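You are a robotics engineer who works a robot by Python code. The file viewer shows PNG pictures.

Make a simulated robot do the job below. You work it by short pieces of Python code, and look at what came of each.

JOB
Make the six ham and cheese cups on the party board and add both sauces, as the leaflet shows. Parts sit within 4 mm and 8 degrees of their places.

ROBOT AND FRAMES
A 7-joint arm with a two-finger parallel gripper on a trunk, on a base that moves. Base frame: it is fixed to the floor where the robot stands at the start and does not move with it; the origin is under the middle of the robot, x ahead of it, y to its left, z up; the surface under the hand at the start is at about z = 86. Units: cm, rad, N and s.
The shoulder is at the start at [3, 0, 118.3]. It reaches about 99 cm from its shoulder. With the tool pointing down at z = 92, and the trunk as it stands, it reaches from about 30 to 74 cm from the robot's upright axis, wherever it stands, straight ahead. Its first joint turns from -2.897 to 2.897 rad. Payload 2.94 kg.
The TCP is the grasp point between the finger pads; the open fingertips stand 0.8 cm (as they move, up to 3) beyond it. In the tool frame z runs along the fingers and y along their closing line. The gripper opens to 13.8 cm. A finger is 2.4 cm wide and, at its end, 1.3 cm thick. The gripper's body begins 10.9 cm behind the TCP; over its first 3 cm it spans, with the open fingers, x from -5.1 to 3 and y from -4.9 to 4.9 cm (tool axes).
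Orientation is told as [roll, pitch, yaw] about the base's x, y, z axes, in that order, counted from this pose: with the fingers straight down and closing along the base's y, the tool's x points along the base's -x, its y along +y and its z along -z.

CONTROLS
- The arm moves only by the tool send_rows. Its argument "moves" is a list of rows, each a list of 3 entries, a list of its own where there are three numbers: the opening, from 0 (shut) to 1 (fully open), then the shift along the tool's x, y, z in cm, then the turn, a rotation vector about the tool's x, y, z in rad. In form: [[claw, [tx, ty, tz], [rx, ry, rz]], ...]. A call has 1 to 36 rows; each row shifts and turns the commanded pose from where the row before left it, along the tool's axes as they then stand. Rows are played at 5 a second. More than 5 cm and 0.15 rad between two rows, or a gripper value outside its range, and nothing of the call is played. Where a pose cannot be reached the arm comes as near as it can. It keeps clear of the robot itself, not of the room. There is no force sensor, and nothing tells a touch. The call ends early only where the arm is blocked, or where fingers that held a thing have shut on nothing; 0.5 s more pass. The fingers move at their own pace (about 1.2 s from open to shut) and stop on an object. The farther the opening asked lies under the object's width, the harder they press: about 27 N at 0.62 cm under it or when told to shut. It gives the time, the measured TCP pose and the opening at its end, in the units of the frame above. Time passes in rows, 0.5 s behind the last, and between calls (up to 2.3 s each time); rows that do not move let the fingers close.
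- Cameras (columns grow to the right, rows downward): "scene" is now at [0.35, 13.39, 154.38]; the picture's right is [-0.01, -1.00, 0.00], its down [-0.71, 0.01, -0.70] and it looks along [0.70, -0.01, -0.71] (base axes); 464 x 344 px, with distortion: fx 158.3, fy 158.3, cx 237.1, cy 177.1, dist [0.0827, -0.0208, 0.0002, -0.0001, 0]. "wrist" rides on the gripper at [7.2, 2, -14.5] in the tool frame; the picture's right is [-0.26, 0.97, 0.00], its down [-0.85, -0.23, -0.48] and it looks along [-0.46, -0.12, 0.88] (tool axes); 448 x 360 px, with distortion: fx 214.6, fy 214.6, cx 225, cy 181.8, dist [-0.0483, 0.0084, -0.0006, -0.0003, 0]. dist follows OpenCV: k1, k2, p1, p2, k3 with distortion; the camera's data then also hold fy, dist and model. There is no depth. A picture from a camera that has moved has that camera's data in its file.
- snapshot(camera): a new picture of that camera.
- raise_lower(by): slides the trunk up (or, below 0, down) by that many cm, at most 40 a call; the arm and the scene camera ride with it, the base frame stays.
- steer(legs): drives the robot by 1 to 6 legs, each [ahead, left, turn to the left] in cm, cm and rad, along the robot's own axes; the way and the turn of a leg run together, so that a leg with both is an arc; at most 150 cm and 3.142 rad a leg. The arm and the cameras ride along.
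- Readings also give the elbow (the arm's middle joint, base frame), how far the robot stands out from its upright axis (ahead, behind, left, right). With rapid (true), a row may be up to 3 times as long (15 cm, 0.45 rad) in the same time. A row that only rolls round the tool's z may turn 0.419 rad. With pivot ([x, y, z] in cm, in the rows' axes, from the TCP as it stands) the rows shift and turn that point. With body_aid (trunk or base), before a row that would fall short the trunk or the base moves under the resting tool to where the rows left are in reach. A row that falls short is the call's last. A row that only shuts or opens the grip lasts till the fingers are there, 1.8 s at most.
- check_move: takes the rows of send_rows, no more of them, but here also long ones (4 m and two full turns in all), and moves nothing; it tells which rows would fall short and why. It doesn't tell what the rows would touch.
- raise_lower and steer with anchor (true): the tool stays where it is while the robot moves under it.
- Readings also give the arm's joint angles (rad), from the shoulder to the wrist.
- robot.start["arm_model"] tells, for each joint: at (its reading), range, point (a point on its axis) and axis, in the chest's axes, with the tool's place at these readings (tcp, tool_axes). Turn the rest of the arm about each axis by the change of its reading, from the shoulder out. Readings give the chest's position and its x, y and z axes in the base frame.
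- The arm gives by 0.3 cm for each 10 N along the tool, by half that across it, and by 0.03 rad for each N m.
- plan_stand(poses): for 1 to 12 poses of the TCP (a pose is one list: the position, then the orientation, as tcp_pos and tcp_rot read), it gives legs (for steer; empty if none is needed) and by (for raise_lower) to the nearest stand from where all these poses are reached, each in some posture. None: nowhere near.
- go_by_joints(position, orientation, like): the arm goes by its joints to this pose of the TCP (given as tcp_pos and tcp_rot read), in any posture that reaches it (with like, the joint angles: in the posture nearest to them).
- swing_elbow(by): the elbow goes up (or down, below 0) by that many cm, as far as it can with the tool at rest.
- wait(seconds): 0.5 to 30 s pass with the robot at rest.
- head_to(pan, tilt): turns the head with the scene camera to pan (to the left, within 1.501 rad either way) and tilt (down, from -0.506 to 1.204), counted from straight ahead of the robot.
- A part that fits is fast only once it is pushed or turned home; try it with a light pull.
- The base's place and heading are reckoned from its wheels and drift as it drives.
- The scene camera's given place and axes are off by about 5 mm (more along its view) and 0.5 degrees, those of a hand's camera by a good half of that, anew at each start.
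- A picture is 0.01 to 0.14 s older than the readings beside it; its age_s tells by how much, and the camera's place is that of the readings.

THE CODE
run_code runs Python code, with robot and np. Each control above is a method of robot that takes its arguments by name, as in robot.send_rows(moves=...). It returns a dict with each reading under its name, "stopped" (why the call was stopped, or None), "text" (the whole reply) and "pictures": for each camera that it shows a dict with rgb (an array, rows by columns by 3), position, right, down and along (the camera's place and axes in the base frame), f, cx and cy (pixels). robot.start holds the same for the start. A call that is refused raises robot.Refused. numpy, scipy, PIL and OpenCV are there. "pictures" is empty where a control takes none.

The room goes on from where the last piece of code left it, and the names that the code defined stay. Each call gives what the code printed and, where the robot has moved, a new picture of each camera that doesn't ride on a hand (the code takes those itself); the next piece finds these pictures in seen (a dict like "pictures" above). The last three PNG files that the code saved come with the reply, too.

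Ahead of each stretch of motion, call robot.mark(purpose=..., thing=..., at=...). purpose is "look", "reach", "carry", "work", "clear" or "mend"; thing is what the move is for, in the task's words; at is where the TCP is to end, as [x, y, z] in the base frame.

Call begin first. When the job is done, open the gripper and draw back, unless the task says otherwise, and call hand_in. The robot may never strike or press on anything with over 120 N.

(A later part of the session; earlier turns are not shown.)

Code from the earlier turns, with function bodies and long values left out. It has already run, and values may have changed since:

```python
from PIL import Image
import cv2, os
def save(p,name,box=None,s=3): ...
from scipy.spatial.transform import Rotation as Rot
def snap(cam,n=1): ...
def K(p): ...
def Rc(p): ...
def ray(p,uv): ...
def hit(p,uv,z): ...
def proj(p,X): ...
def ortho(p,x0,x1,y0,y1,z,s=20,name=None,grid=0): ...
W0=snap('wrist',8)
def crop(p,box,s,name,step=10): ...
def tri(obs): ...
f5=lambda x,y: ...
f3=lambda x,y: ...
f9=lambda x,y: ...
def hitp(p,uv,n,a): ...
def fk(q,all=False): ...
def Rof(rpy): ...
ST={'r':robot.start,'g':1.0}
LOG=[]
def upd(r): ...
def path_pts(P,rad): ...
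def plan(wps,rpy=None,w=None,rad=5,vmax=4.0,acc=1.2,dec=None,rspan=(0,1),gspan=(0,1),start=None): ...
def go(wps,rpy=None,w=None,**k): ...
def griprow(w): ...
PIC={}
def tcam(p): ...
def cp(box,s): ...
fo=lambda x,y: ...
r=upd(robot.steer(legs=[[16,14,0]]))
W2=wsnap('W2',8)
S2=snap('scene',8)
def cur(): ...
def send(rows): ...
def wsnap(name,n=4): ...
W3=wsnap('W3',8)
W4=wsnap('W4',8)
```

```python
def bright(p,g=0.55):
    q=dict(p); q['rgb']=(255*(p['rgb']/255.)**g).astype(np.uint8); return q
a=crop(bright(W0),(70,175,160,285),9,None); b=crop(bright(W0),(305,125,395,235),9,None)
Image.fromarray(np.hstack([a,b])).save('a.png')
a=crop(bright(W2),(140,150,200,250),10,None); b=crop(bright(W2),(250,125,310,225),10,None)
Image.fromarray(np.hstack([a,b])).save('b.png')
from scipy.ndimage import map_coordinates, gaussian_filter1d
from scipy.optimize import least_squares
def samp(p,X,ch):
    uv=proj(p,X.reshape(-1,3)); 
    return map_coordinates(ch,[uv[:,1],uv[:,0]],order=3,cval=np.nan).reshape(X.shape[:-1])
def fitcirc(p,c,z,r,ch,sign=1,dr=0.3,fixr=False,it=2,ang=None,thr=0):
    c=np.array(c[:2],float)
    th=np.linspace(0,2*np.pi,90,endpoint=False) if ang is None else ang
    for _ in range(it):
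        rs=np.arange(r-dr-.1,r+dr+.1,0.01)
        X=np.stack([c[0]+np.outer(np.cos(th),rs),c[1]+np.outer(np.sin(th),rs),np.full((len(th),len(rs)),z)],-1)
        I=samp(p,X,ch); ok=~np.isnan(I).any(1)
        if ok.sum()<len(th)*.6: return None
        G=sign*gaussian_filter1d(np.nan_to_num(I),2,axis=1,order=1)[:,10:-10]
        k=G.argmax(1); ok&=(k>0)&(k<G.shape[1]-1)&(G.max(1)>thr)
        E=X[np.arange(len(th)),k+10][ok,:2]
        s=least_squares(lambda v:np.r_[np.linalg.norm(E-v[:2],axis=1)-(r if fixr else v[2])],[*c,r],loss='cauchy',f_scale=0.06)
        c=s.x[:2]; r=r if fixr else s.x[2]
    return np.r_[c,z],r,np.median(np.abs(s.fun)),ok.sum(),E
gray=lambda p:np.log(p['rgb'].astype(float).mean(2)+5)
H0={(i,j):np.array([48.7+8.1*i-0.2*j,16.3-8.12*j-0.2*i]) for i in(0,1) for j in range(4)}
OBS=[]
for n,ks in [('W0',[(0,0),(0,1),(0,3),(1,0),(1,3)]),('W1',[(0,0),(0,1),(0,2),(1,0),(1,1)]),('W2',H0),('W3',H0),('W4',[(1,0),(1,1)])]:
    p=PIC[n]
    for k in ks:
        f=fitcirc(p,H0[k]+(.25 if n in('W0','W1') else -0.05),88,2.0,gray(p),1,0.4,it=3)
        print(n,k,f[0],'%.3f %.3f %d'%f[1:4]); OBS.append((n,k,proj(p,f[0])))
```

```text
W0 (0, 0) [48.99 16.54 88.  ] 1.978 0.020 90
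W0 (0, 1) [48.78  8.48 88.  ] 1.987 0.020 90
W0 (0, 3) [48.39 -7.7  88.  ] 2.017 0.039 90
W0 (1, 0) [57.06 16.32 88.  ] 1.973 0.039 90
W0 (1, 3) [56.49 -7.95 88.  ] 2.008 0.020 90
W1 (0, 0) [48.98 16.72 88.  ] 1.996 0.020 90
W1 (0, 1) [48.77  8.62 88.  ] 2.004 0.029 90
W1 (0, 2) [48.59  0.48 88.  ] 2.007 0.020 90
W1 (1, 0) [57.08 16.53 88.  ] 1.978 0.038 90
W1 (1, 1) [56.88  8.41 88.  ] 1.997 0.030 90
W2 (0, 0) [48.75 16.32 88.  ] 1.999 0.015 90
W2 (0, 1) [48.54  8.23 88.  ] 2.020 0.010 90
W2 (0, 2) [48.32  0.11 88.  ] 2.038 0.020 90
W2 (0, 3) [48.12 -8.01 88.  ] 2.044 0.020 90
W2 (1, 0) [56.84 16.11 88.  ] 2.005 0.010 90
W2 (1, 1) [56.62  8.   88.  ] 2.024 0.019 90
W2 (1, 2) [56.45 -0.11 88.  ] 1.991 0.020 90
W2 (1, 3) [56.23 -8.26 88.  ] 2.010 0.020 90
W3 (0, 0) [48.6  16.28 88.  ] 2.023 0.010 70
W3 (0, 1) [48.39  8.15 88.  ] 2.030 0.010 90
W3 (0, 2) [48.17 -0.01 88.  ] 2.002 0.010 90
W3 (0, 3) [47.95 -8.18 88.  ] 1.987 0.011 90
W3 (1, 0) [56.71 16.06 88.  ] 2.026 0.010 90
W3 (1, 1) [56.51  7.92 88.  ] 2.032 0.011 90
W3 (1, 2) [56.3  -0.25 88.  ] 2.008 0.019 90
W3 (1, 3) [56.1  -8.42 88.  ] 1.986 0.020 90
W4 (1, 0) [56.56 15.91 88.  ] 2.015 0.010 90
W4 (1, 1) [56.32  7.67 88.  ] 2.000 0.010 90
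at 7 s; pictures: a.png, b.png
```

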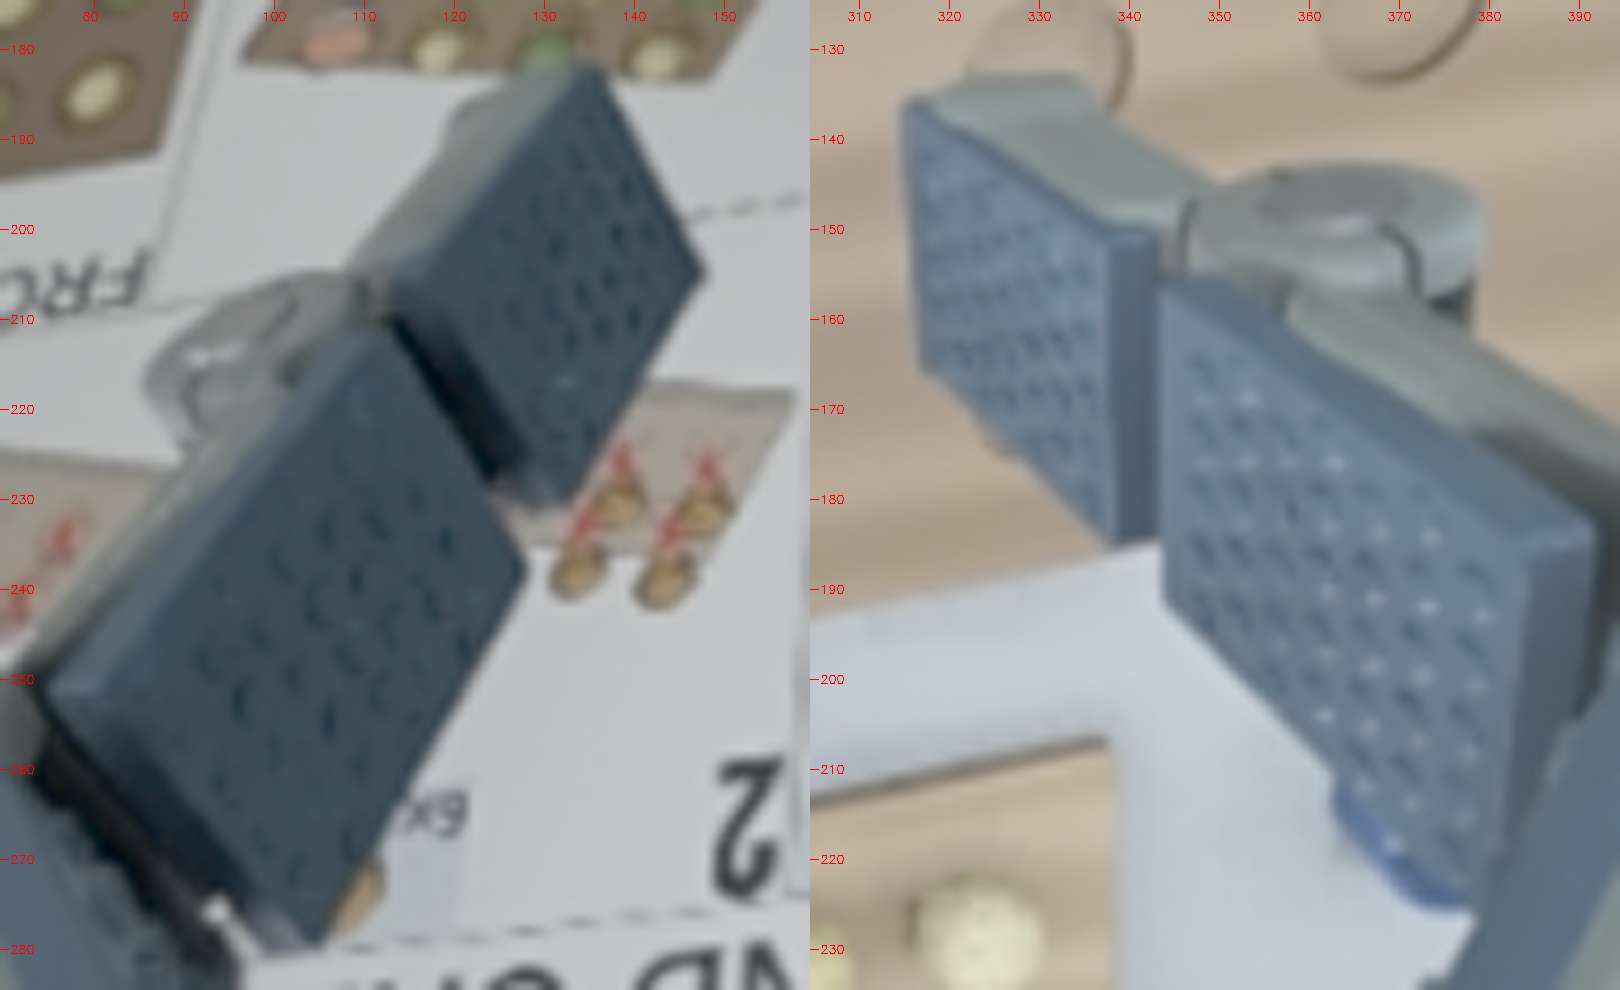

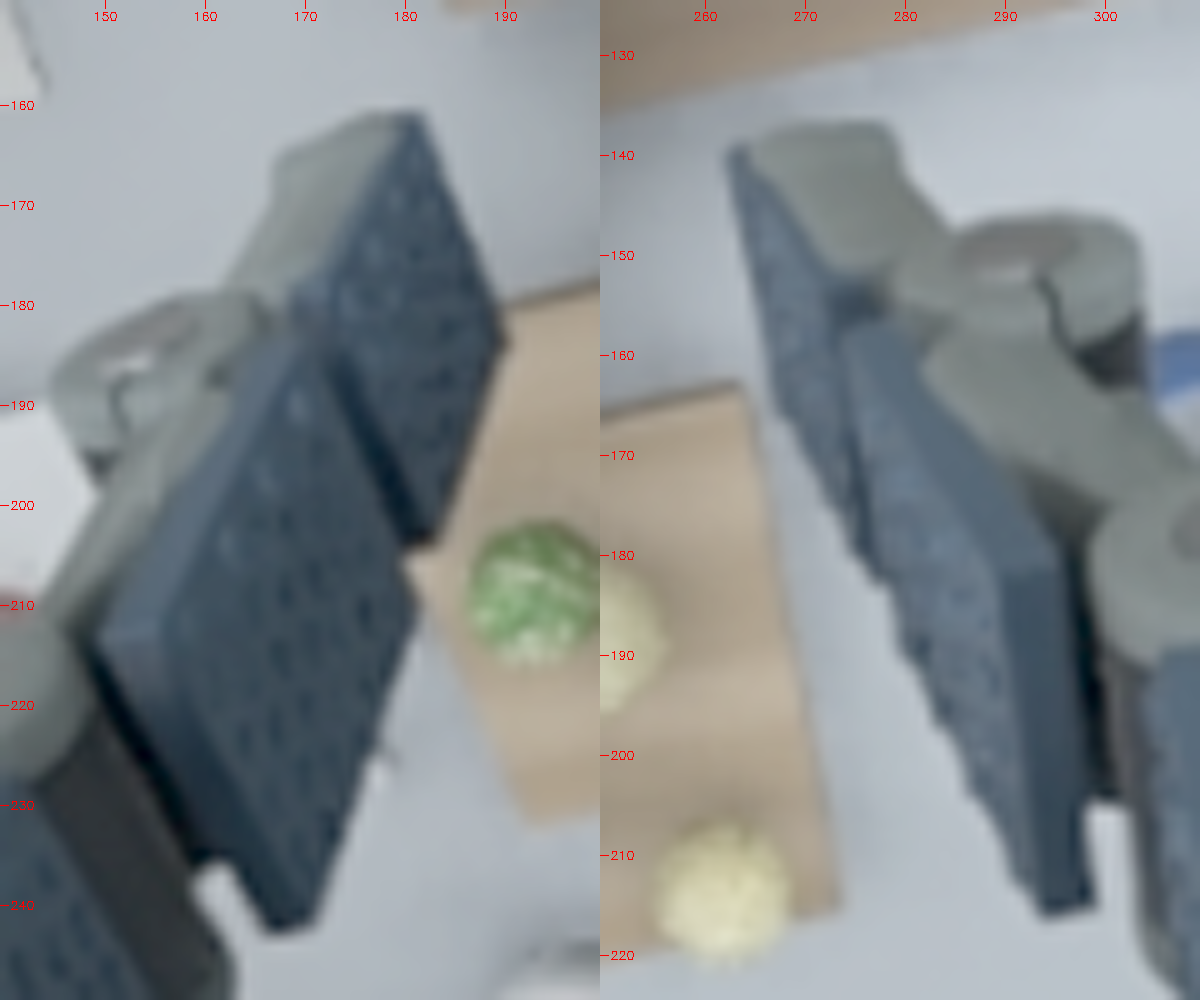

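```python
qs=[tcam(p) for p in PIC.values()]
C0=np.mean([q['position'] for q in qs],0); RC0=Rot.from_matrix([Rc(q) for q in qs]).mean().as_matrix()
print(C0,np.std([q['position'] for q in qs],0))
C0=np.array([7.2,2.0,-14.5])+np.clip(C0-[7.2,2,-14.5],-.04,.04)
fl=cp((70,175),9); fr_=cp((305,125),9); fr=lambda x,y:fr_(x-810,y)
gl=cp((140,150),10); gr_=cp((250,125),10); gr=lambda x,y:gr_(x-600,y)
# (opening idx, side, xsign, level, uv)
FO=[(0,-1,1,0,fl(596,62)),(0,-1,-1,0,fl(709,274)),(0,-1,1,1,fl(421,276)),(0,-1,-1,1,fl(563,506)),(0,-1,1,2,fl(382,328)),(0,-1,-1,2,fl(531,572)),(0,-1,1,3,fl(104,683)),
(0,1,1,0,fr(900,102)),(0,1,-1,0,fr(920,367)),(0,1,1,1,fr(1108,235)),(0,1,-1,1,fr(1113,549)),(0,1,1,2,fr(1160,279)),(0,1,-1,2,fr(1161,601)),(0,1,1,3,fr(1530,547)),
(1,-1,1,0,gl(421,111)),(1,-1,-1,0,gl(511,344)),(1,-1,-1,1,gl(438,545)),(1,-1,-1,2,gl(422,603)),(1,-1,1,3,gl(163,637)),(1,-1,-1,3,gl(314,930)),
(1,1,1,0,gr(724,149)),(1,1,-1,0,gr(773,407)),(1,1,1,3,gr(997,572)),(1,1,-1,3,gr(1039,922))]
FW=[13.8,6.82]
def mkcam(p,pos,R):
    q=dict(p); q['position']=pos; q['right'],q['down'],q['along']=R.T; return q
def meanpose(p):
    Rt=Rof(p['rot']); R2=Rc(p)@RC0.T; R=Rot.from_matrix([Rt,R2]).mean().as_matrix()
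    t=(p['tcp']+(np.array(p['position'])-R@C0))/2
    return t,R
def hole(b,k):
    c,s=np.cos(b[3]),np.sin(b[3]); u=(k[0]-.5)*b[4]; v=(1.5-k[1])*b[4]
    return np.array([b[0]+c*u-s*v,b[1]+s*u+c*v,b[2]])
STAND={'W0':0,'W1':0}
def bundle(OBS):
    names=sorted({o[0] for o in OBS}); ns=max(STAND.get(n,1) for n in names)+1
    def res(x,out=False):
        C=C0+x[:3]; RC=Rot.from_rotvec(x[3:6]).as_matrix()@RC0
        r=[x[:3]/0.3,x[3:6]/0.004]
        h,z0,z1,l1,l2,l3,dy=x[6:13]; r.append([(h-1.15)/.1,(z0-.75)/.08,dy/0.06])
        ct=mkcam(W0,C,RC); rf=[]
        for o,s,xs,l,uv in FO: rf.append(proj(ct,[xs*h,s*(FW[o]/2+dy),(z0,z1)[o]-(0,l1,l2,l3)[l]])-uv)
        r.append(np.ravel(rf)/0.5)
        bz,bp=x[13:15]; B=[np.array([x[15+3*i],x[16+3*i],bz,x[17+3*i],bp]) for i in range(ns)]
        cams={}
        for i,n in enumerate(names):
            d=x[15+3*ns+6*i:][:6]; t,R=meanpose(PIC[n]); t=t+d[:3]; R=Rot.from_rotvec(d[3:]).as_matrix()@R
            cams[n]=mkcam(PIC[n],t+R@C,R@RC); r+= [d[:3]/.05,d[3:]/.0015]
        ro=[proj(cams[n],hole(B[STAND.get(n,1)],k))-uv for n,k,uv in OBS]; r.append(np.ravel(ro)/0.2)
        if out: return C,RC,B,cams,np.array(rf),np.array(ro)
        return np.concatenate(r)
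    x0=np.r_[np.zeros(6),1.15,.8,2.4,3.4,4,7.4,0,88,8.1,[52.4,4,-0.025]*ns,np.zeros(6*len(names))]
    s=least_squares(res,x0,x_scale='jac'); sd=np.sqrt(np.diag(np.linalg.inv(s.jac.T@s.jac)))
    o=res(s.x,True)
    print('mount',s.x[:3],1000*s.x[3:6],'sd',sd[:3],1000*sd[3:6]); print('finger',s.x[6:13]); print('board',[np.round(b,3).tolist() for b in o[2]],sd[13:15+3*ns])
    print('rms',o[4].std(),o[5].std()); print(names); print(s.x[15+3*ns:].reshape(-1,6)*[1,1,1,1e3,1e3,1e3])
    return o
C,RC,B,cams,rf,ro=bundle(OBS)
def cal(p):
    t,R=meanpose(p); return mkcam(p,t+R@C,R@RC)
for k in H0: print(k,hole(B[1],k))
```

```text
[  7.34   2.02 -14.41] [0.05 0.06 0.13]
mount [-0.3  -0.21  0.13] [-6.96  8.69 -2.01] sd [0.04 0.02 0.1 ] [1.14 1.82 1.21]
finger [1.17 0.74 2.77 3.4  4.1  7.52 0.19]
board [[52.44, 4.263, 88.369, -0.025, 8.028], [52.449, 4.083, 88.369, -0.025, 8.028]] [0.13 0.02 0.1  0.08 0.   0.06 0.05 0.  ]
rms 0.7263171486910643 0.07916029150907453
['W0', 'W1', 'W2', 'W3', 'W4']
[[ 0.    0.01  0.01  0.5  -0.61  0.42]
 [-0.   -0.01 -0.   -0.5  -0.18 -0.42]
 [ 0.04 -0.02 -0.01 -0.66 -1.21 -0.29]
 [ 0.01 -0.01  0.01 -0.38 -0.27 -0.6 ]
 [-0.06  0.03 -0.01  0.46  0.29 -0.47]]
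(0, 0) [48.74 16.22 88.37]
(0, 1) [48.54  8.2  88.37]
(0, 2) [48.34  0.17 88.37]
(0, 3) [48.14 -7.85 88.37]
(1, 0) [56.76 16.02 88.37]
(1, 1) [56.56  8.   88.37]
(1, 2) [56.36 -0.03 88.37]
(1, 3) [56.16 -8.05 88.37]
at 7 s; pictures: none, as the robot has not moved
```

```python
C0=np.array([7.24,2.01,-14.48])
def bundle(OBS,verbose=True,pitch_sd=1):
    names=sorted({o[0] for o in OBS}); ns=max(STAND.get(n,1) for n in names)+1
    N=20
    def res(x,out=False):
        C=C0+x[:3]; RC=Rot.from_rotvec(x[3:6]).as_matrix()@RC0
        r=[x[:3]/0.25,x[3:6]/0.004]
        h,z0,z1,l1,l2,l3,dy=x[6:13]; dy1,a0,a1,dm,dh=x[15:20]
        r.append([(h-1.15)/.1,(z0-.75)/.15,dy/0.15,dy1/.1,a0/.03,a1/.03,dm/.1,dh/.05])
        ct=mkcam(W0,C,RC); rf=[]
        for o,s,xs,l,uv in FO:
            L=(0,l1,l2,l3)[l]
            rf.append(proj(ct,[xs*(h+dh*(l>1)),s*(FW[o]/2+dy+o*dy1+(a0,a1)[o]*L+dm*(l>1)),(z0,z1)[o]-L])-uv)
        r.append(np.ravel(rf)/0.5)
        bz,bp=x[13:15]; r.append([(bp-8)/pitch_sd]); B=[np.array([x[N+3*i],x[N+1+3*i],bz,x[N+2+3*i],bp]) for i in range(ns)]
        cams={}
        for i,n in enumerate(names):
            d=x[N+3*ns+6*i:][:6]; t,R=meanpose(PIC[n]); t=t+d[:3]; R=Rot.from_rotvec(d[3:]).as_matrix()@R
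            cams[n]=mkcam(PIC[n],t+R@C,R@RC); cams[n]['T']=(t,R); r+= [d[:3]/.06,d[3:]/.0015]
        ro=[proj(cams[n],hole(B[STAND.get(n,1)],k))-uv for n,k,uv in OBS]; r.append(np.ravel(ro)/0.15)
        if out: return C,RC,B,cams,np.array(rf),np.array(ro)
        return np.concatenate(r)
    x0=np.r_[np.zeros(6),1.15,.8,2.4,3.4,4,7.4,0,88,8.1,np.zeros(5),[52.4,4,-0.025]*ns,np.zeros(6*len(names))]
    s=least_squares(res,x0,x_scale='jac'); sd=np.sqrt(np.diag(np.linalg.inv(s.jac.T@s.jac)))
    o=res(s.x,True)
    print('mount',s.x[:3],1000*s.x[3:6],'sd',sd[:3],1000*sd[3:6]); print('finger',s.x[6:13],s.x[15:20].round(3).tolist()); print('board',[np.round(b,3).tolist() for b in o[2]],sd[13:15],sd[N:N+3*ns])
    print('rms',o[4].std(),o[5].std())
    if verbose: print(names); print(s.x[N+3*ns:].reshape(-1,6)*[1,1,1,1e3,1e3,1e3])
    return o
C,RC,B,cams,rf,ro=bundle(OBS)
print(rf.T)
for k in H0: print(k,hole(B[1],k))
ims=[ortho(cams[n],63,89,18,35,89.6,30,None,2) for n in('W2','W3','W4')]
Image.fromarray(np.hstack(ims)).save('a.png')
ims=[ortho(cams[n],63,89,18,35,86.6,30,None,2) for n in('W2','W3','W4')]
Image.fromarray(np.hstack(ims)).save('b.png')
```

```text
mount [-0.15 -0.15  0.18] [-4.52  0.88 -1.56] sd [0.09 0.03 0.19] [1.13 1.94 1.23]
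finger [1.18 0.69 2.68 3.27 3.98 7.31 0.14] [-0.05, 0.036, 0.035, -0.033, -0.017]
board [[52.651, 4.227, 88.358, -0.024, 8.029], [52.536, 4.076, 88.358, -0.025, 8.029]] [0.21 0.02] [0.13 0.09 0.   0.1  0.05 0.  ]
rms 0.33883454944168123 0.061303413190320045
['W0', 'W1', 'W2', 'W3', 'W4']
[[ 0.    0.02  0.01  0.22 -0.31  0.49]
 [-0.   -0.02 -0.01 -0.67  0.14 -0.48]
 [-0.02 -0.   -0.01  0.08  0.22 -0.17]
 [ 0.02 -0.01  0.03  0.18  0.37 -0.14]
 [-0.01  0.01 -0.01  0.27 -0.05  0.37]]
[[-0.11 -0.16  0.19  0.62 -0.11  0.35 -0.68  0.27  0.17 -0.09 -0.01 -0.04 -0.02 -0.3  -0.09  0.09  0.28  0.32 -0.54  0.11  0.27  0.32 -0.41  0.29]
 [-0.3  -0.18 -0.46  0.33  0.34 -0.2   0.4  -0.01 -0.46  0.78 -0.24  0.72 -0.46 -0.42 -0.14 -0.13  0.6   0.07 -0.58 -0.05  0.27  0.    0.14 -0.06]]
(0, 0) [48.82 16.22 88.36]
(0, 1) [48.62  8.19 88.36]
(0, 2) [48.42  0.16 88.36]
(0, 3) [48.22 -7.86 88.36]
(1, 0) [56.85 16.01 88.36]
(1, 1) [56.65  7.99 88.36]
(1, 2) [56.45 -0.04 88.36]
(1, 3) [56.25 -8.06 88.36]
at 7 s; pictures: a.png, b.png
```

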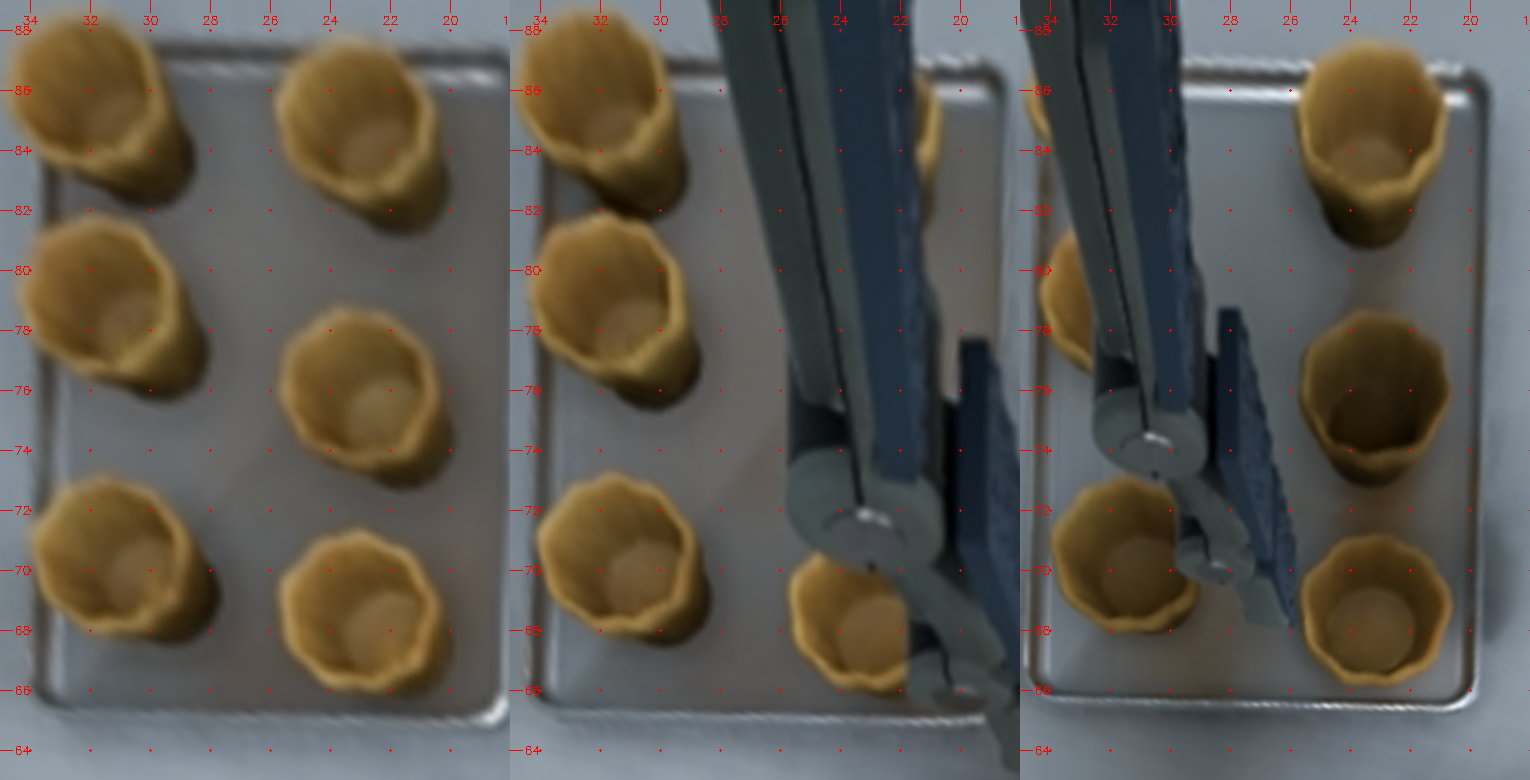

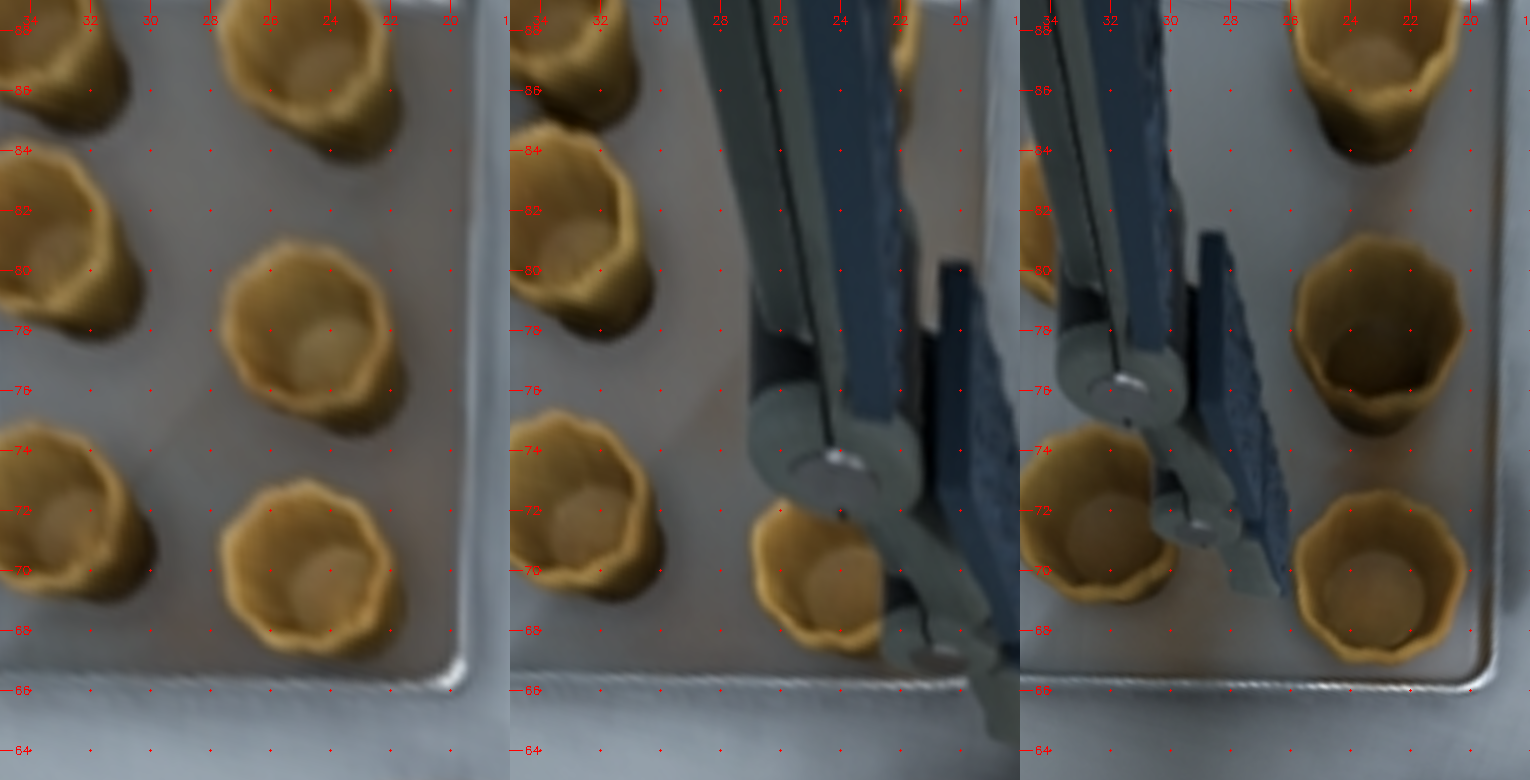

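```python
TH=np.linspace(0,2*np.pi,48,endpoint=False)
def body(c,prof): return np.vstack([np.c_[c[0]+r*np.cos(TH),c[1]+r*np.sin(TH),np.full(48,c[2]+z)] for z,r in prof])
def edges(p,pts,ch,dpx=3,n=72,thr=0):
    uv=proj(p,pts); h=cv2.convexHull(uv.astype(np.float32))[:,0].astype(float); h=np.vstack([h,h[:1]])
    s=np.r_[0,np.cumsum(np.linalg.norm(np.diff(h,axis=0),axis=1))]; t=np.linspace(0,s[-1],n,endpoint=False)
    P=np.c_[np.interp(t,s,h[:,0]),np.interp(t,s,h[:,1])]; T=np.roll(P,-1,0)-np.roll(P,1,0); Nn=np.c_[T[:,1],-T[:,0]]; Nn/=np.linalg.norm(Nn,axis=1,keepdims=True)
    if ((P-P.mean(0))*Nn).sum()<0: Nn=-Nn
    d=np.arange(-dpx-1,dpx+1.01,.1); Q=P[:,None]+Nn[:,None]*d[None,:,None]
    I=map_coordinates(ch,[Q[...,1],Q[...,0]],order=3,mode='nearest'); G=-gaussian_filter1d(I,4,axis=1,order=1)[:,10:-10]*10
    k=G.argmax(1); ok=(k>0)&(k<G.shape[1]-1)&(G.max(1)>thr)
    return Q[np.arange(n),k+10][ok],Nn[ok]
def silfit(views,fn,x0,chf,dpx=(4,2.5,2),thr=0.03,show=None):
    x=np.array(x0,float); chs=[chf(p) for p in views]
    for dp in dpx:
        E=[edges(p,fn(x),ch,dp,thr=thr) for p,ch in zip(views,chs)]
        def res(x):
            b=fn(x); return np.concatenate([(proj(p,b)@n.T).max(0)-(e*n).sum(1) for p,(e,n) in zip(views,E)])
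        s=least_squares(res,x,loss='cauchy',f_scale=0.6); x=s.x
    if show is not None:
        for p,(e,n) in zip(views,E):
            uv=proj(p,fn(x)); c=uv.mean(0); hw=max(np.abs(uv-c).max()*1.5,12); sc=150/hw
            M=np.array([[sc,0,150-c[0]*sc],[0,sc,150-c[1]*sc]]); im=cv2.warpAffine(bright(p,.75)['rgb'],M,(300,300),flags=cv2.INTER_CUBIC)
            for q in uv: cv2.circle(im,tuple(np.round((q-c)*sc+150).astype(int)),0,(0,255,255),-1)
            for q in e: cv2.circle(im,tuple(np.round((q-c)*sc+150).astype(int)),1,(255,0,0),-1)
            show.append(im[::-1,::-1])
    return x,np.median(np.abs(s.fun)),len(s.fun)
def tile(ims,name,n=4):
    ims=list(ims)+[np.zeros_like(ims[0])]*((-len(ims))%n if len(ims)>n else 0)
    Image.fromarray(np.vstack([np.hstack(ims[i:i+n]) for i in range(0,len(ims),n)])).save(name)
def chcup(p):
    f=p['rgb'].astype(float); return (f[...,0]-f[...,2])/100
sh=[]
cups={'a':[68.6,23.1],'b':[76.1,23.1],'c':[85.1,23.2],'d':[70.5,31.4],'e':[79.1,31.8],'f':[86.1,32.1]}
for k,vs in dict(a='W2 W4',b='W2 W4',c='W2 W4',d='W2 W3',e='W2 W3',f='W2 W3').items():
    print(k,silfit([cams[n] for n in vs.split()],lambda x:body([x[0],x[1],0],[(x[2],x[3]),(x[4],1.7)]),[*cups[k],89.55,2.45,86.6],chcup,show=sh))
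tile(sh,'a.png')
```

```text
a (array([68.75, 23.18, 89.3 ,  2.59, 88.31]), np.float64(0.38855796486228655), 144)
b (array([76.19, 23.17, 89.36,  2.62, 87.84]), np.float64(0.27575581032405694), 144)
c (array([85.21, 23.29, 89.5 ,  2.56, 86.74]), np.float64(0.20925538029194968), 143)
d (array([70.72, 31.61, 89.36,  2.59, 86.69]), np.float64(0.25839473943599955), 138)
e (array([79.38, 31.94, 89.43,  2.59, 86.78]), np.float64(0.22751140268945846), 144)
f (array([86.27, 32.39, 89.44,  2.57, 86.79]), np.float64(0.19375546850631054), 135)
at 7 s; pictures: a.png
```

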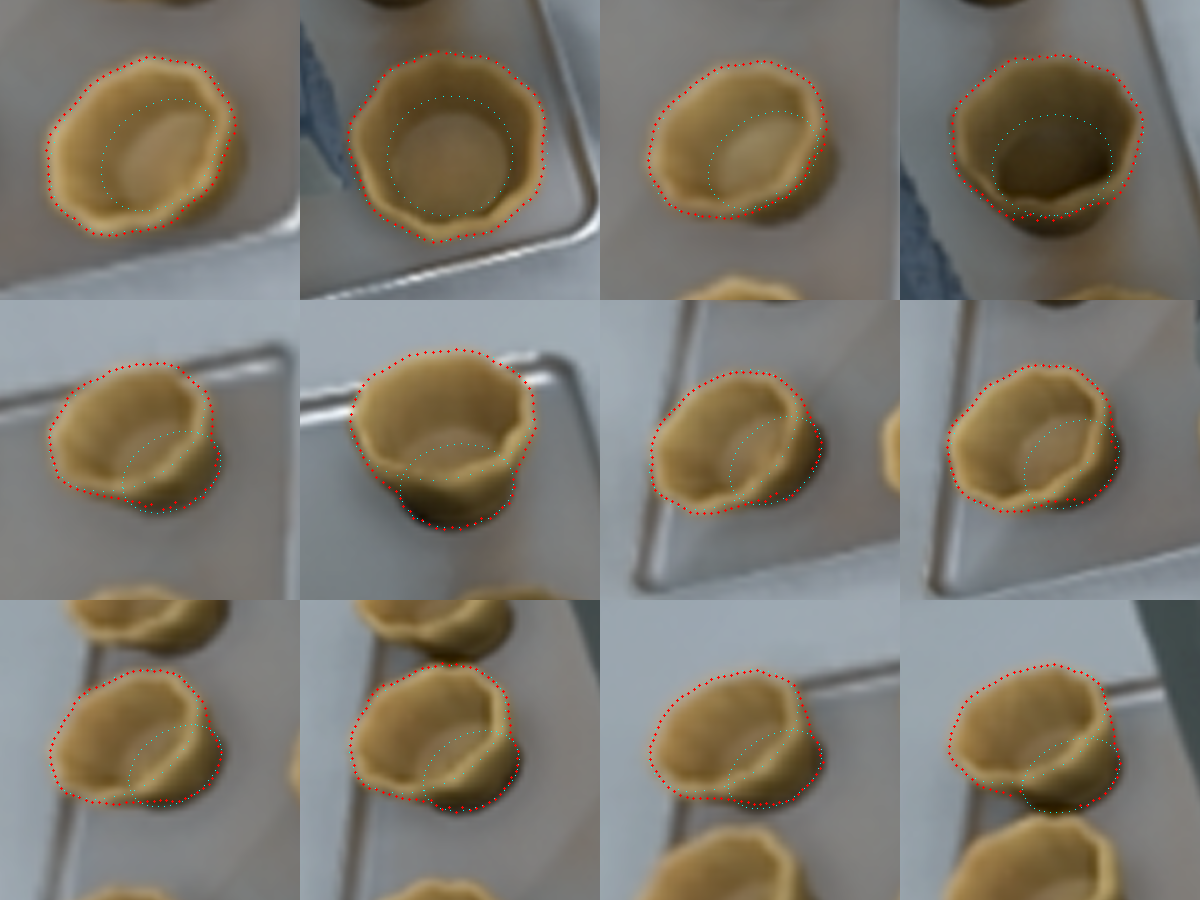

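```python
cups={'a':[68.72,23.17],'b':[76.17,23.17],'c':[85.27,23.29],'d':[70.70,31.58],'e':[79.40,31.95],'f':[86.3,32.4]}
OFF=np.array([-0.08,-0.15,0.0])
def to(wps,rpy=None,w=None,**k): return plan([np.array(p,float)-OFF for p in wps],rpy,w,**k)
RPY=[0.002,-0.001,0]
robot.mark(purpose='reach',thing='pastry cup',at=[*cups['a'],90.9])
send(to([[68.72,23.17,93.5],[*cups['a'],90.9]],RPY,6.4,rad=2,acc=0.8))
W5=wsnap('W5')
sh=[]
def cupfit(p,c,zr=89.4,show=None,free=False):
    if free: return silfit([p],lambda x:body([x[0],x[1],x[2]],[(0,2.55),(-1,2.1)]),[*c[:2],zr],chcup,dpx=(7,4,3),show=show)
    return silfit([p],lambda x:body([x[0],x[1],zr],[(0,x[2]),(-1,2.1)]),[*c[:2],2.55],chcup,dpx=(7,4,3),show=show)
print(cupfit(cal(W5),cups['a'],show=sh),meanpose(W5)[0])
tile(sh,'b.png')
save(W5['rgb'][::-1,::-1],'a.png',None,2)
for n,k in [('W4',(1,1)),('W3',(1,3)),('W3',(0,3))]:
    p=cams[n];h=hole(B[1],k);d=h-p['position'];d[2]=0;D=np.linalg.norm(d);d/=D
    rs=np.arange(1.2,2.4,.005);I=samp(p,h+rs[:,None]*d,p['rgb'].astype(float).mean(2));G=np.gradient(I)
    print(n,rs[G.argmin()],rs[G.argmax()],(rs[G.argmax()]-rs[G.argmin()])*(p['position'][2]-h[2])/(D+1.7))
```

```text
t 8.7 pos [68.6, 23.19, 90.83] rot [-0.002, 0.003, 0.0] w 6.52 stopped None
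   meas-cmd [-0.2  -0.13 -0.07] [-4.  4.  0.] | cmd-fk [ 16.07  14.25 118.29] [-3.13  1.58 -0.74] chest [15.88, 14.17, 118.33]
(array([68.67, 23.21,  2.55]), np.float64(0.44439217894927197), 72) [68.58 23.2  90.79]
W4 1.5349999999999928 1.999999999999983 0.568063788529057
W3 1.619999999999991 2.009999999999983 0.49655519272829374
W3 1.5849999999999917 1.999999999999983 0.5242876295088235
at 9 s; pictures: scene, b.png, a.png
```

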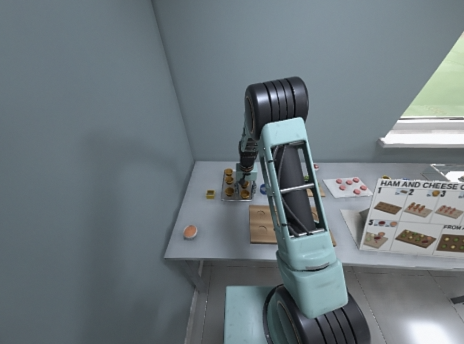

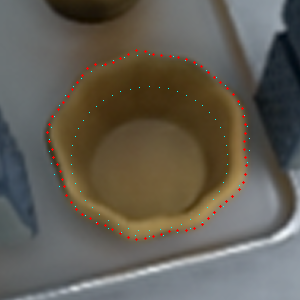

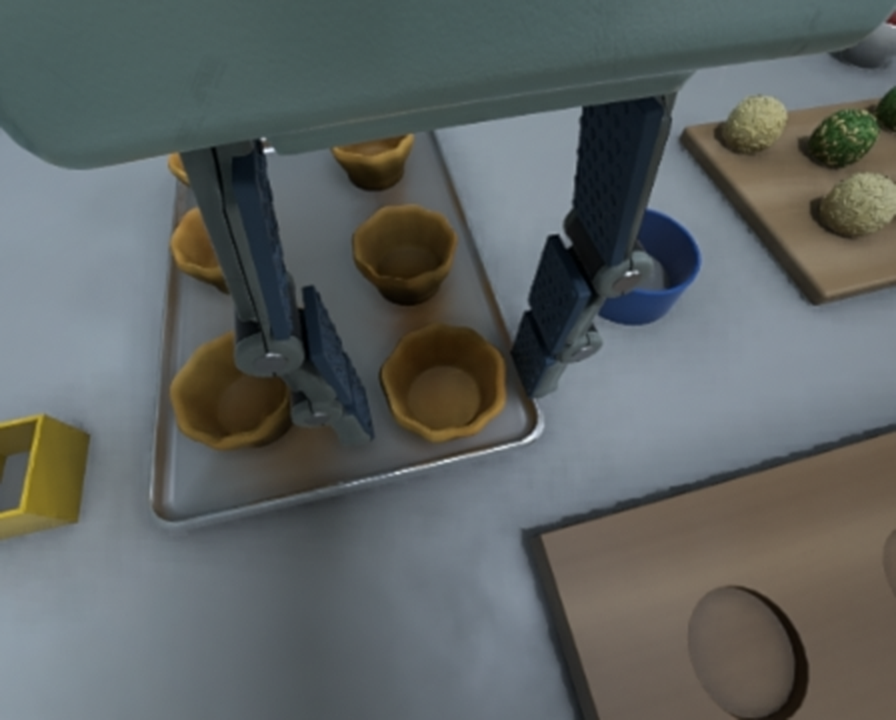

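```python
send([griprow(4.7)])
W6=wsnap('W6')
sh=[]
print(cupfit(cal(W6),cups['a'],show=sh),meanpose(W6)[0])
for k in 'bc':
    print(k,silfit([cams['W4'],cal(W5)][:2 if k=='b' else 1]+[cams['W1'],cams['W2']][1:],lambda x:body([*cups[k],0],[(89.4,2.55),(x[0],x[1])]),[86.5,1.7],lambda p:-p['rgb'][...,2]/100.,show=sh))
tile(sh,'b.png')
save(W6['rgb'][::-1,::-1],'a.png',(120,110,340,260),5)
```

```text
t 9.5 pos [68.59, 23.2, 90.86] rot [-0.002, 0.003, 0.0] w 5.14 stopped None
   meas-cmd [-0.21 -0.12 -0.04] [-4.  4.  0.] | cmd-fk [ 16.12  14.26 118.31] [-3.31  2.56 -1.83] chest [15.87, 14.16, 118.33]
(array([68.67, 23.22,  2.55]), np.float64(0.5382560994804706), 70) [68.56 23.21 90.82]
b (array([86.86,  1.88]), np.float64(0.6883503186055009), 203)
c (array([86.68,  1.83]), np.float64(0.4127624462994106), 131)
at 10 s; pictures: scene, b.png, a.png
```

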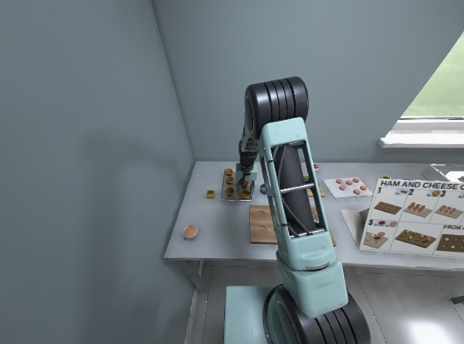

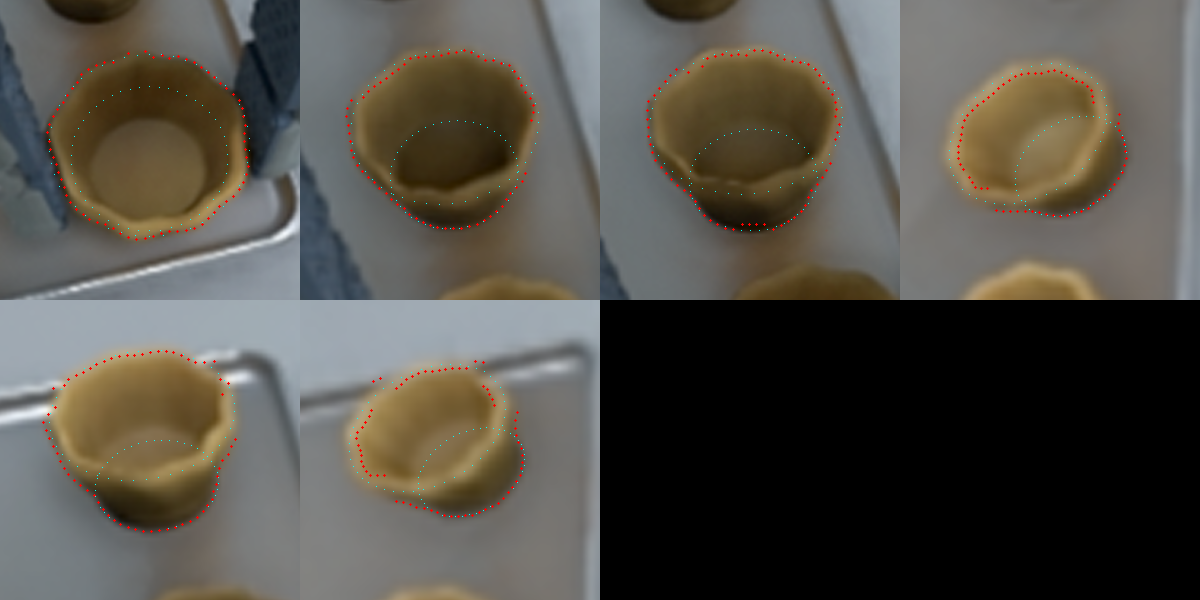

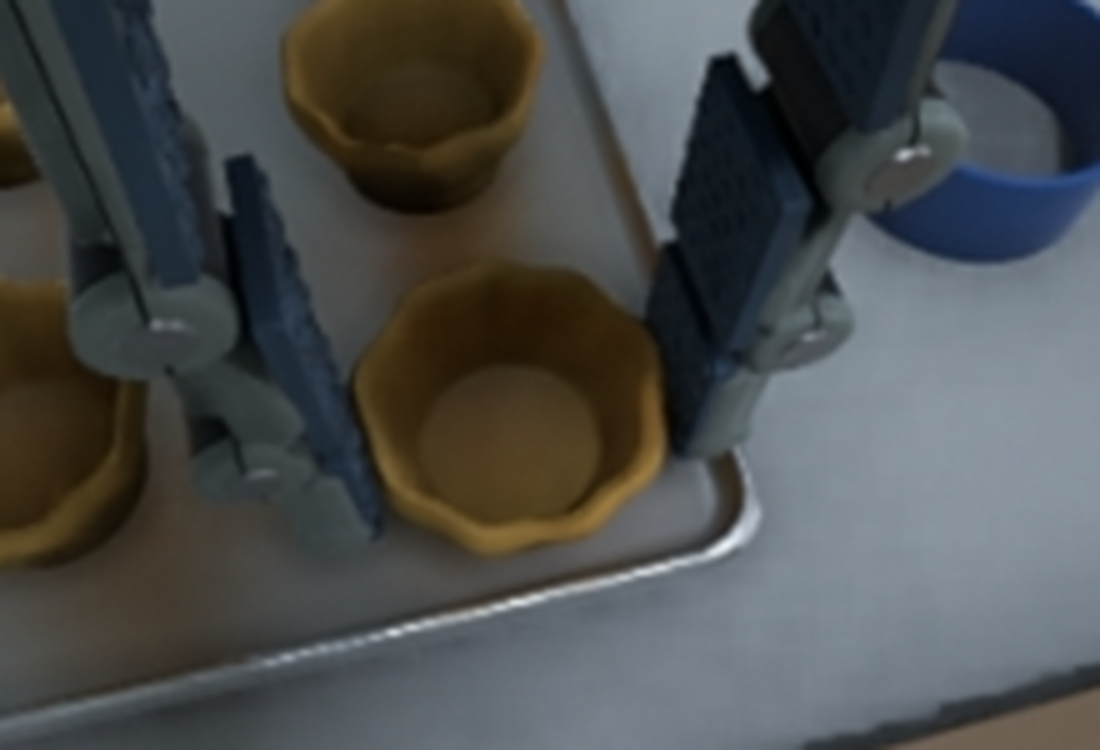

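```python
HB=B[1].copy()
def locate(p,ks,verbose=True,name=None):
    ds=[]
    for k in ks:
        h=hole(HB,k); uv=proj(p,h)
        if not(0<uv[0]<448 and 0<uv[1]<300): continue
        try: f=fitcirc(p,h,h[2],1.99,gray(p),1,0.28,it=3)
        except Exception: continue
        if f is None: continue
        good=abs(f[1]-1.99)<.05 and f[2]<.025
        if verbose: print('   hole',k,(f[0]-h)[:2],'%.2f %.3f %d'%f[1:4],good)
        if good:
            ds.append(f[0]-h)
            if name: OBS.append((name,k,proj(p,f[0])))
    return np.median(ds,0) if ds else np.zeros(3)
OFF=np.array([-0.12,-0.15,0.0])
h=hole(HB,(0,2))
robot.mark(purpose='carry',thing='pastry cup',at=[h[0],h[1],92.05])
p0=cur()[0]+OFF
send(to([[p0[0],p0[1],98],[h[0]-.1,h[1],98],[h[0]-.1,h[1],93.6]],RPY,None,rad=4))
W7=wsnap('W7'); p=cal(W7); t=meanpose(W7)[0]
sh=[]
print(cupfit(p,t,t[2]-1.42,show=sh),t,h)
print(locate(p,[k for k in H0 if k!=(0,2)],name='W7'))
tile(sh,'b.png')
save(W7['rgb'][::-1,::-1],'a.png',None,2)
```

```text
t 12.9 pos [48.27, 0.07, 93.52] rot [-0.002, 0.003, 0.0] w 5.14 stopped None
   meas-cmd [-0.17 -0.24 -0.08] [-4.  4.  0.] | cmd-fk [ 16.06  14.28 118.32] [-2.93  1.63 -1.01] chest [15.88, 14.16, 118.33]
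(array([48.38,  0.12,  2.58]), np.float64(0.49467127534330757), 72) [48.25  0.1  93.5 ] [48.42  0.16 88.36]
   hole (0, 0) [0.03 0.06] 1.97 0.010 90 True
   hole (0, 1) [0.03 0.03] 1.97 0.010 90 True
   hole (0, 3) [0.04 0.03] 1.96 0.018 85 True
   hole (1, 0) [0.04 0.06] 1.96 0.010 90 True
   hole (1, 1) [0.01 0.18] 1.85 0.041 80 False
   hole (1, 2) [0.02 0.02] 1.96 0.019 90 True
   hole (1, 3) [0.05 0.05] 1.92 0.037 73 False
[0.03 0.03 0.  ]
at 13 s; pictures: scene, b.png, a.png
```

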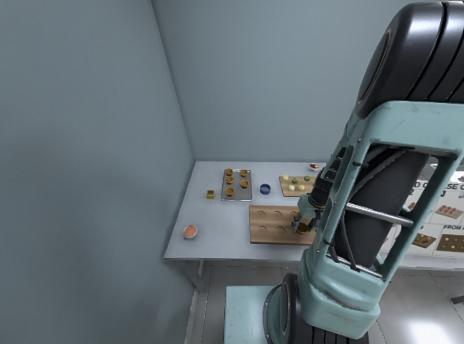

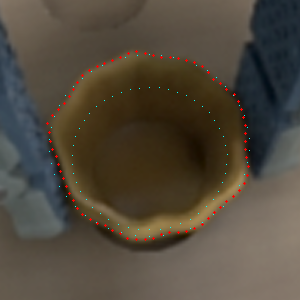

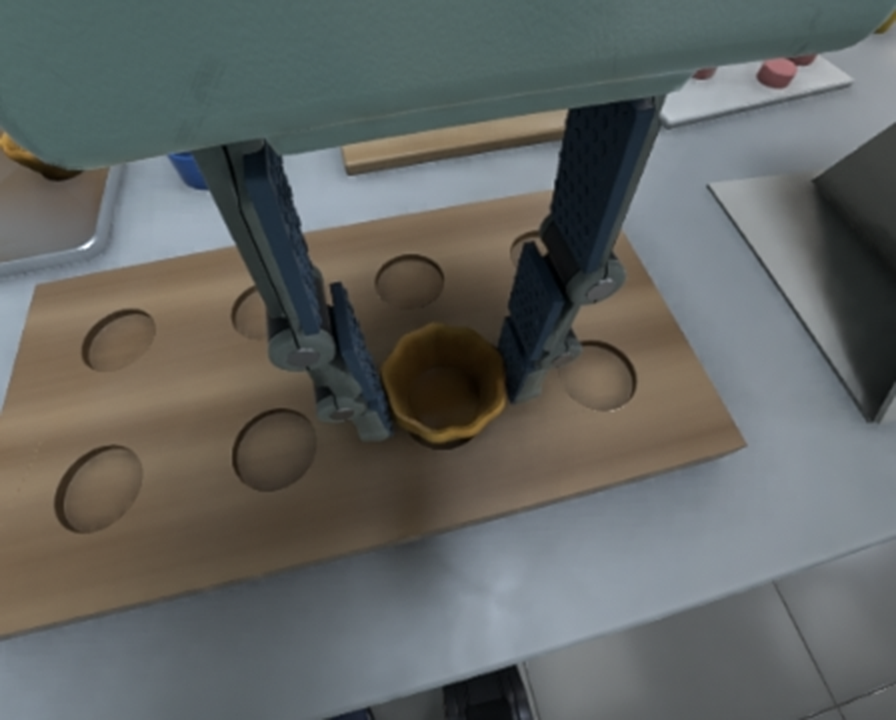

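```python
def rel(d,w=None,**k): return plan([cur()[0]+np.array(d,float)],None,w,**k)
send(rel([0.07,0.02,-1.47],acc=0.5))
W8=wsnap('W8'); p=cal(W8); t=meanpose(W8)[0]
sh=[]
print(cupfit(p,t,t[2]-1.42,show=sh),t,h)
print(locate(p,[(0,0),(0,1),(1,0),(1,2)],name='W8'))
def floorfit(p,c,z):
    return fitcirc(p,c,z,1.6,p['rgb'][...,2].astype(float),-1,0.3,it=3,ang=np.linspace(-2.2,2.2,60))[:4]
print(floorfit(cal(W6),cups['a'],86.95),floorfit(cal(W4),cups['a'],86.95),floorfit(p,h,88.16))
tile(sh,'b.png')
```

```text
t 13.9 pos [48.44, 0.25, 92.33] rot [-0.002, 0.003, -0.002] w 5.14 stopped None
   meas-cmd [-0.07 -0.08  0.2 ] [-4.  4. -2.] | cmd-fk [ 15.96  14.18 118.14] [-4.01  0.67 -0.4 ] chest [15.85, 14.16, 118.34]
(array([48.49,  0.27,  2.57]), np.float64(0.5081938087851228), 72) [48.37  0.24 92.31] [48.42  0.16 88.36]
   hole (0, 0) [0.12 0.23] 1.98 0.009 90 True
   hole (0, 1) [0.09 0.16] 1.98 0.010 90 True
   hole (1, 0) [0.16 0.22] 1.98 0.010 90 True
   hole (1, 2) [0.1 0.1] 1.97 0.010 90 True
[0.11 0.19 0.  ]
(array([68.85, 23.21, 86.95]), np.float64(1.626784850784899), np.float64(0.01031146091459667), np.int64(59)) (array([68.88, 23.18, 86.95]), np.float64(1.6128452144298677), np.float64(0.019407833689550014), np.int64(60)) (array([48.7 ,  0.38, 88.16]), np.float64(1.6443477251622642), np.float64(0.05236590457794088), np.int64(54))
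at 14 s; pictures: scene, b.png
```

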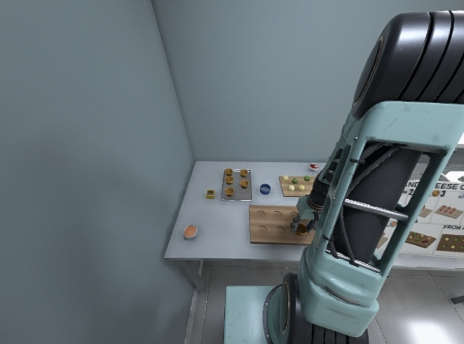

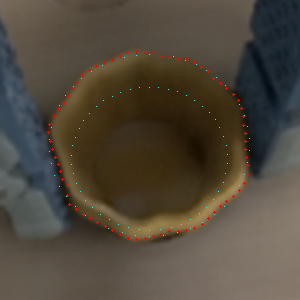

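```python
r=robot.snapshot(camera='wrist'); print(r.keys()); q=r['pictures']['wrist']; print(q['position'],W8['position'],W7['position'])
sh=[]
chb=lambda p:(p['rgb'][...,2].astype(float)-p['rgb'][...,0])/(p['rgb'].astype(float).sum(2)+20)*3
print(silfit([cams['W1'],cams['W3']],lambda x:body([x[0],x[1],0],[(x[2],x[3]),(x[4],x[3])]),[73,11.5,88.8,2.7,86.2],lambda p:-p['rgb'][...,0]/100.,show=sh))
tile(sh,'b.png')
a=crop(bright(W8),(175,150,275,240),7,None); b=crop(bright(W7),(175,150,275,240),7,None)
Image.fromarray(np.hstack([a,b])).save('a.png')
a=crop(bright(W5),(210,195,290,300),8,None); b=crop(bright(W4),(220,175,300,280),8,None)
Image.fromarray(np.hstack([a,b])).save('c.png')
a=crop(bright(W8),(175,120,275,210),7,None); b=crop(bright(W7),(175,120,275,210),7,None)
Image.fromarray(np.hstack([a,b])).save('a.png')
```

```text
dict_keys(['stopped', 'text', 'taken', 'pictures'])
[ 41.11   2.3  106.78] [ 41.11   2.3  106.78] [ 41.03   2.17 107.98]
(array([73.32, 11.64, 88.97,  2.88, 86.27]), np.float64(0.09147984907141904), 144)
at 14 s; pictures: b.png, c.png, a.png
```

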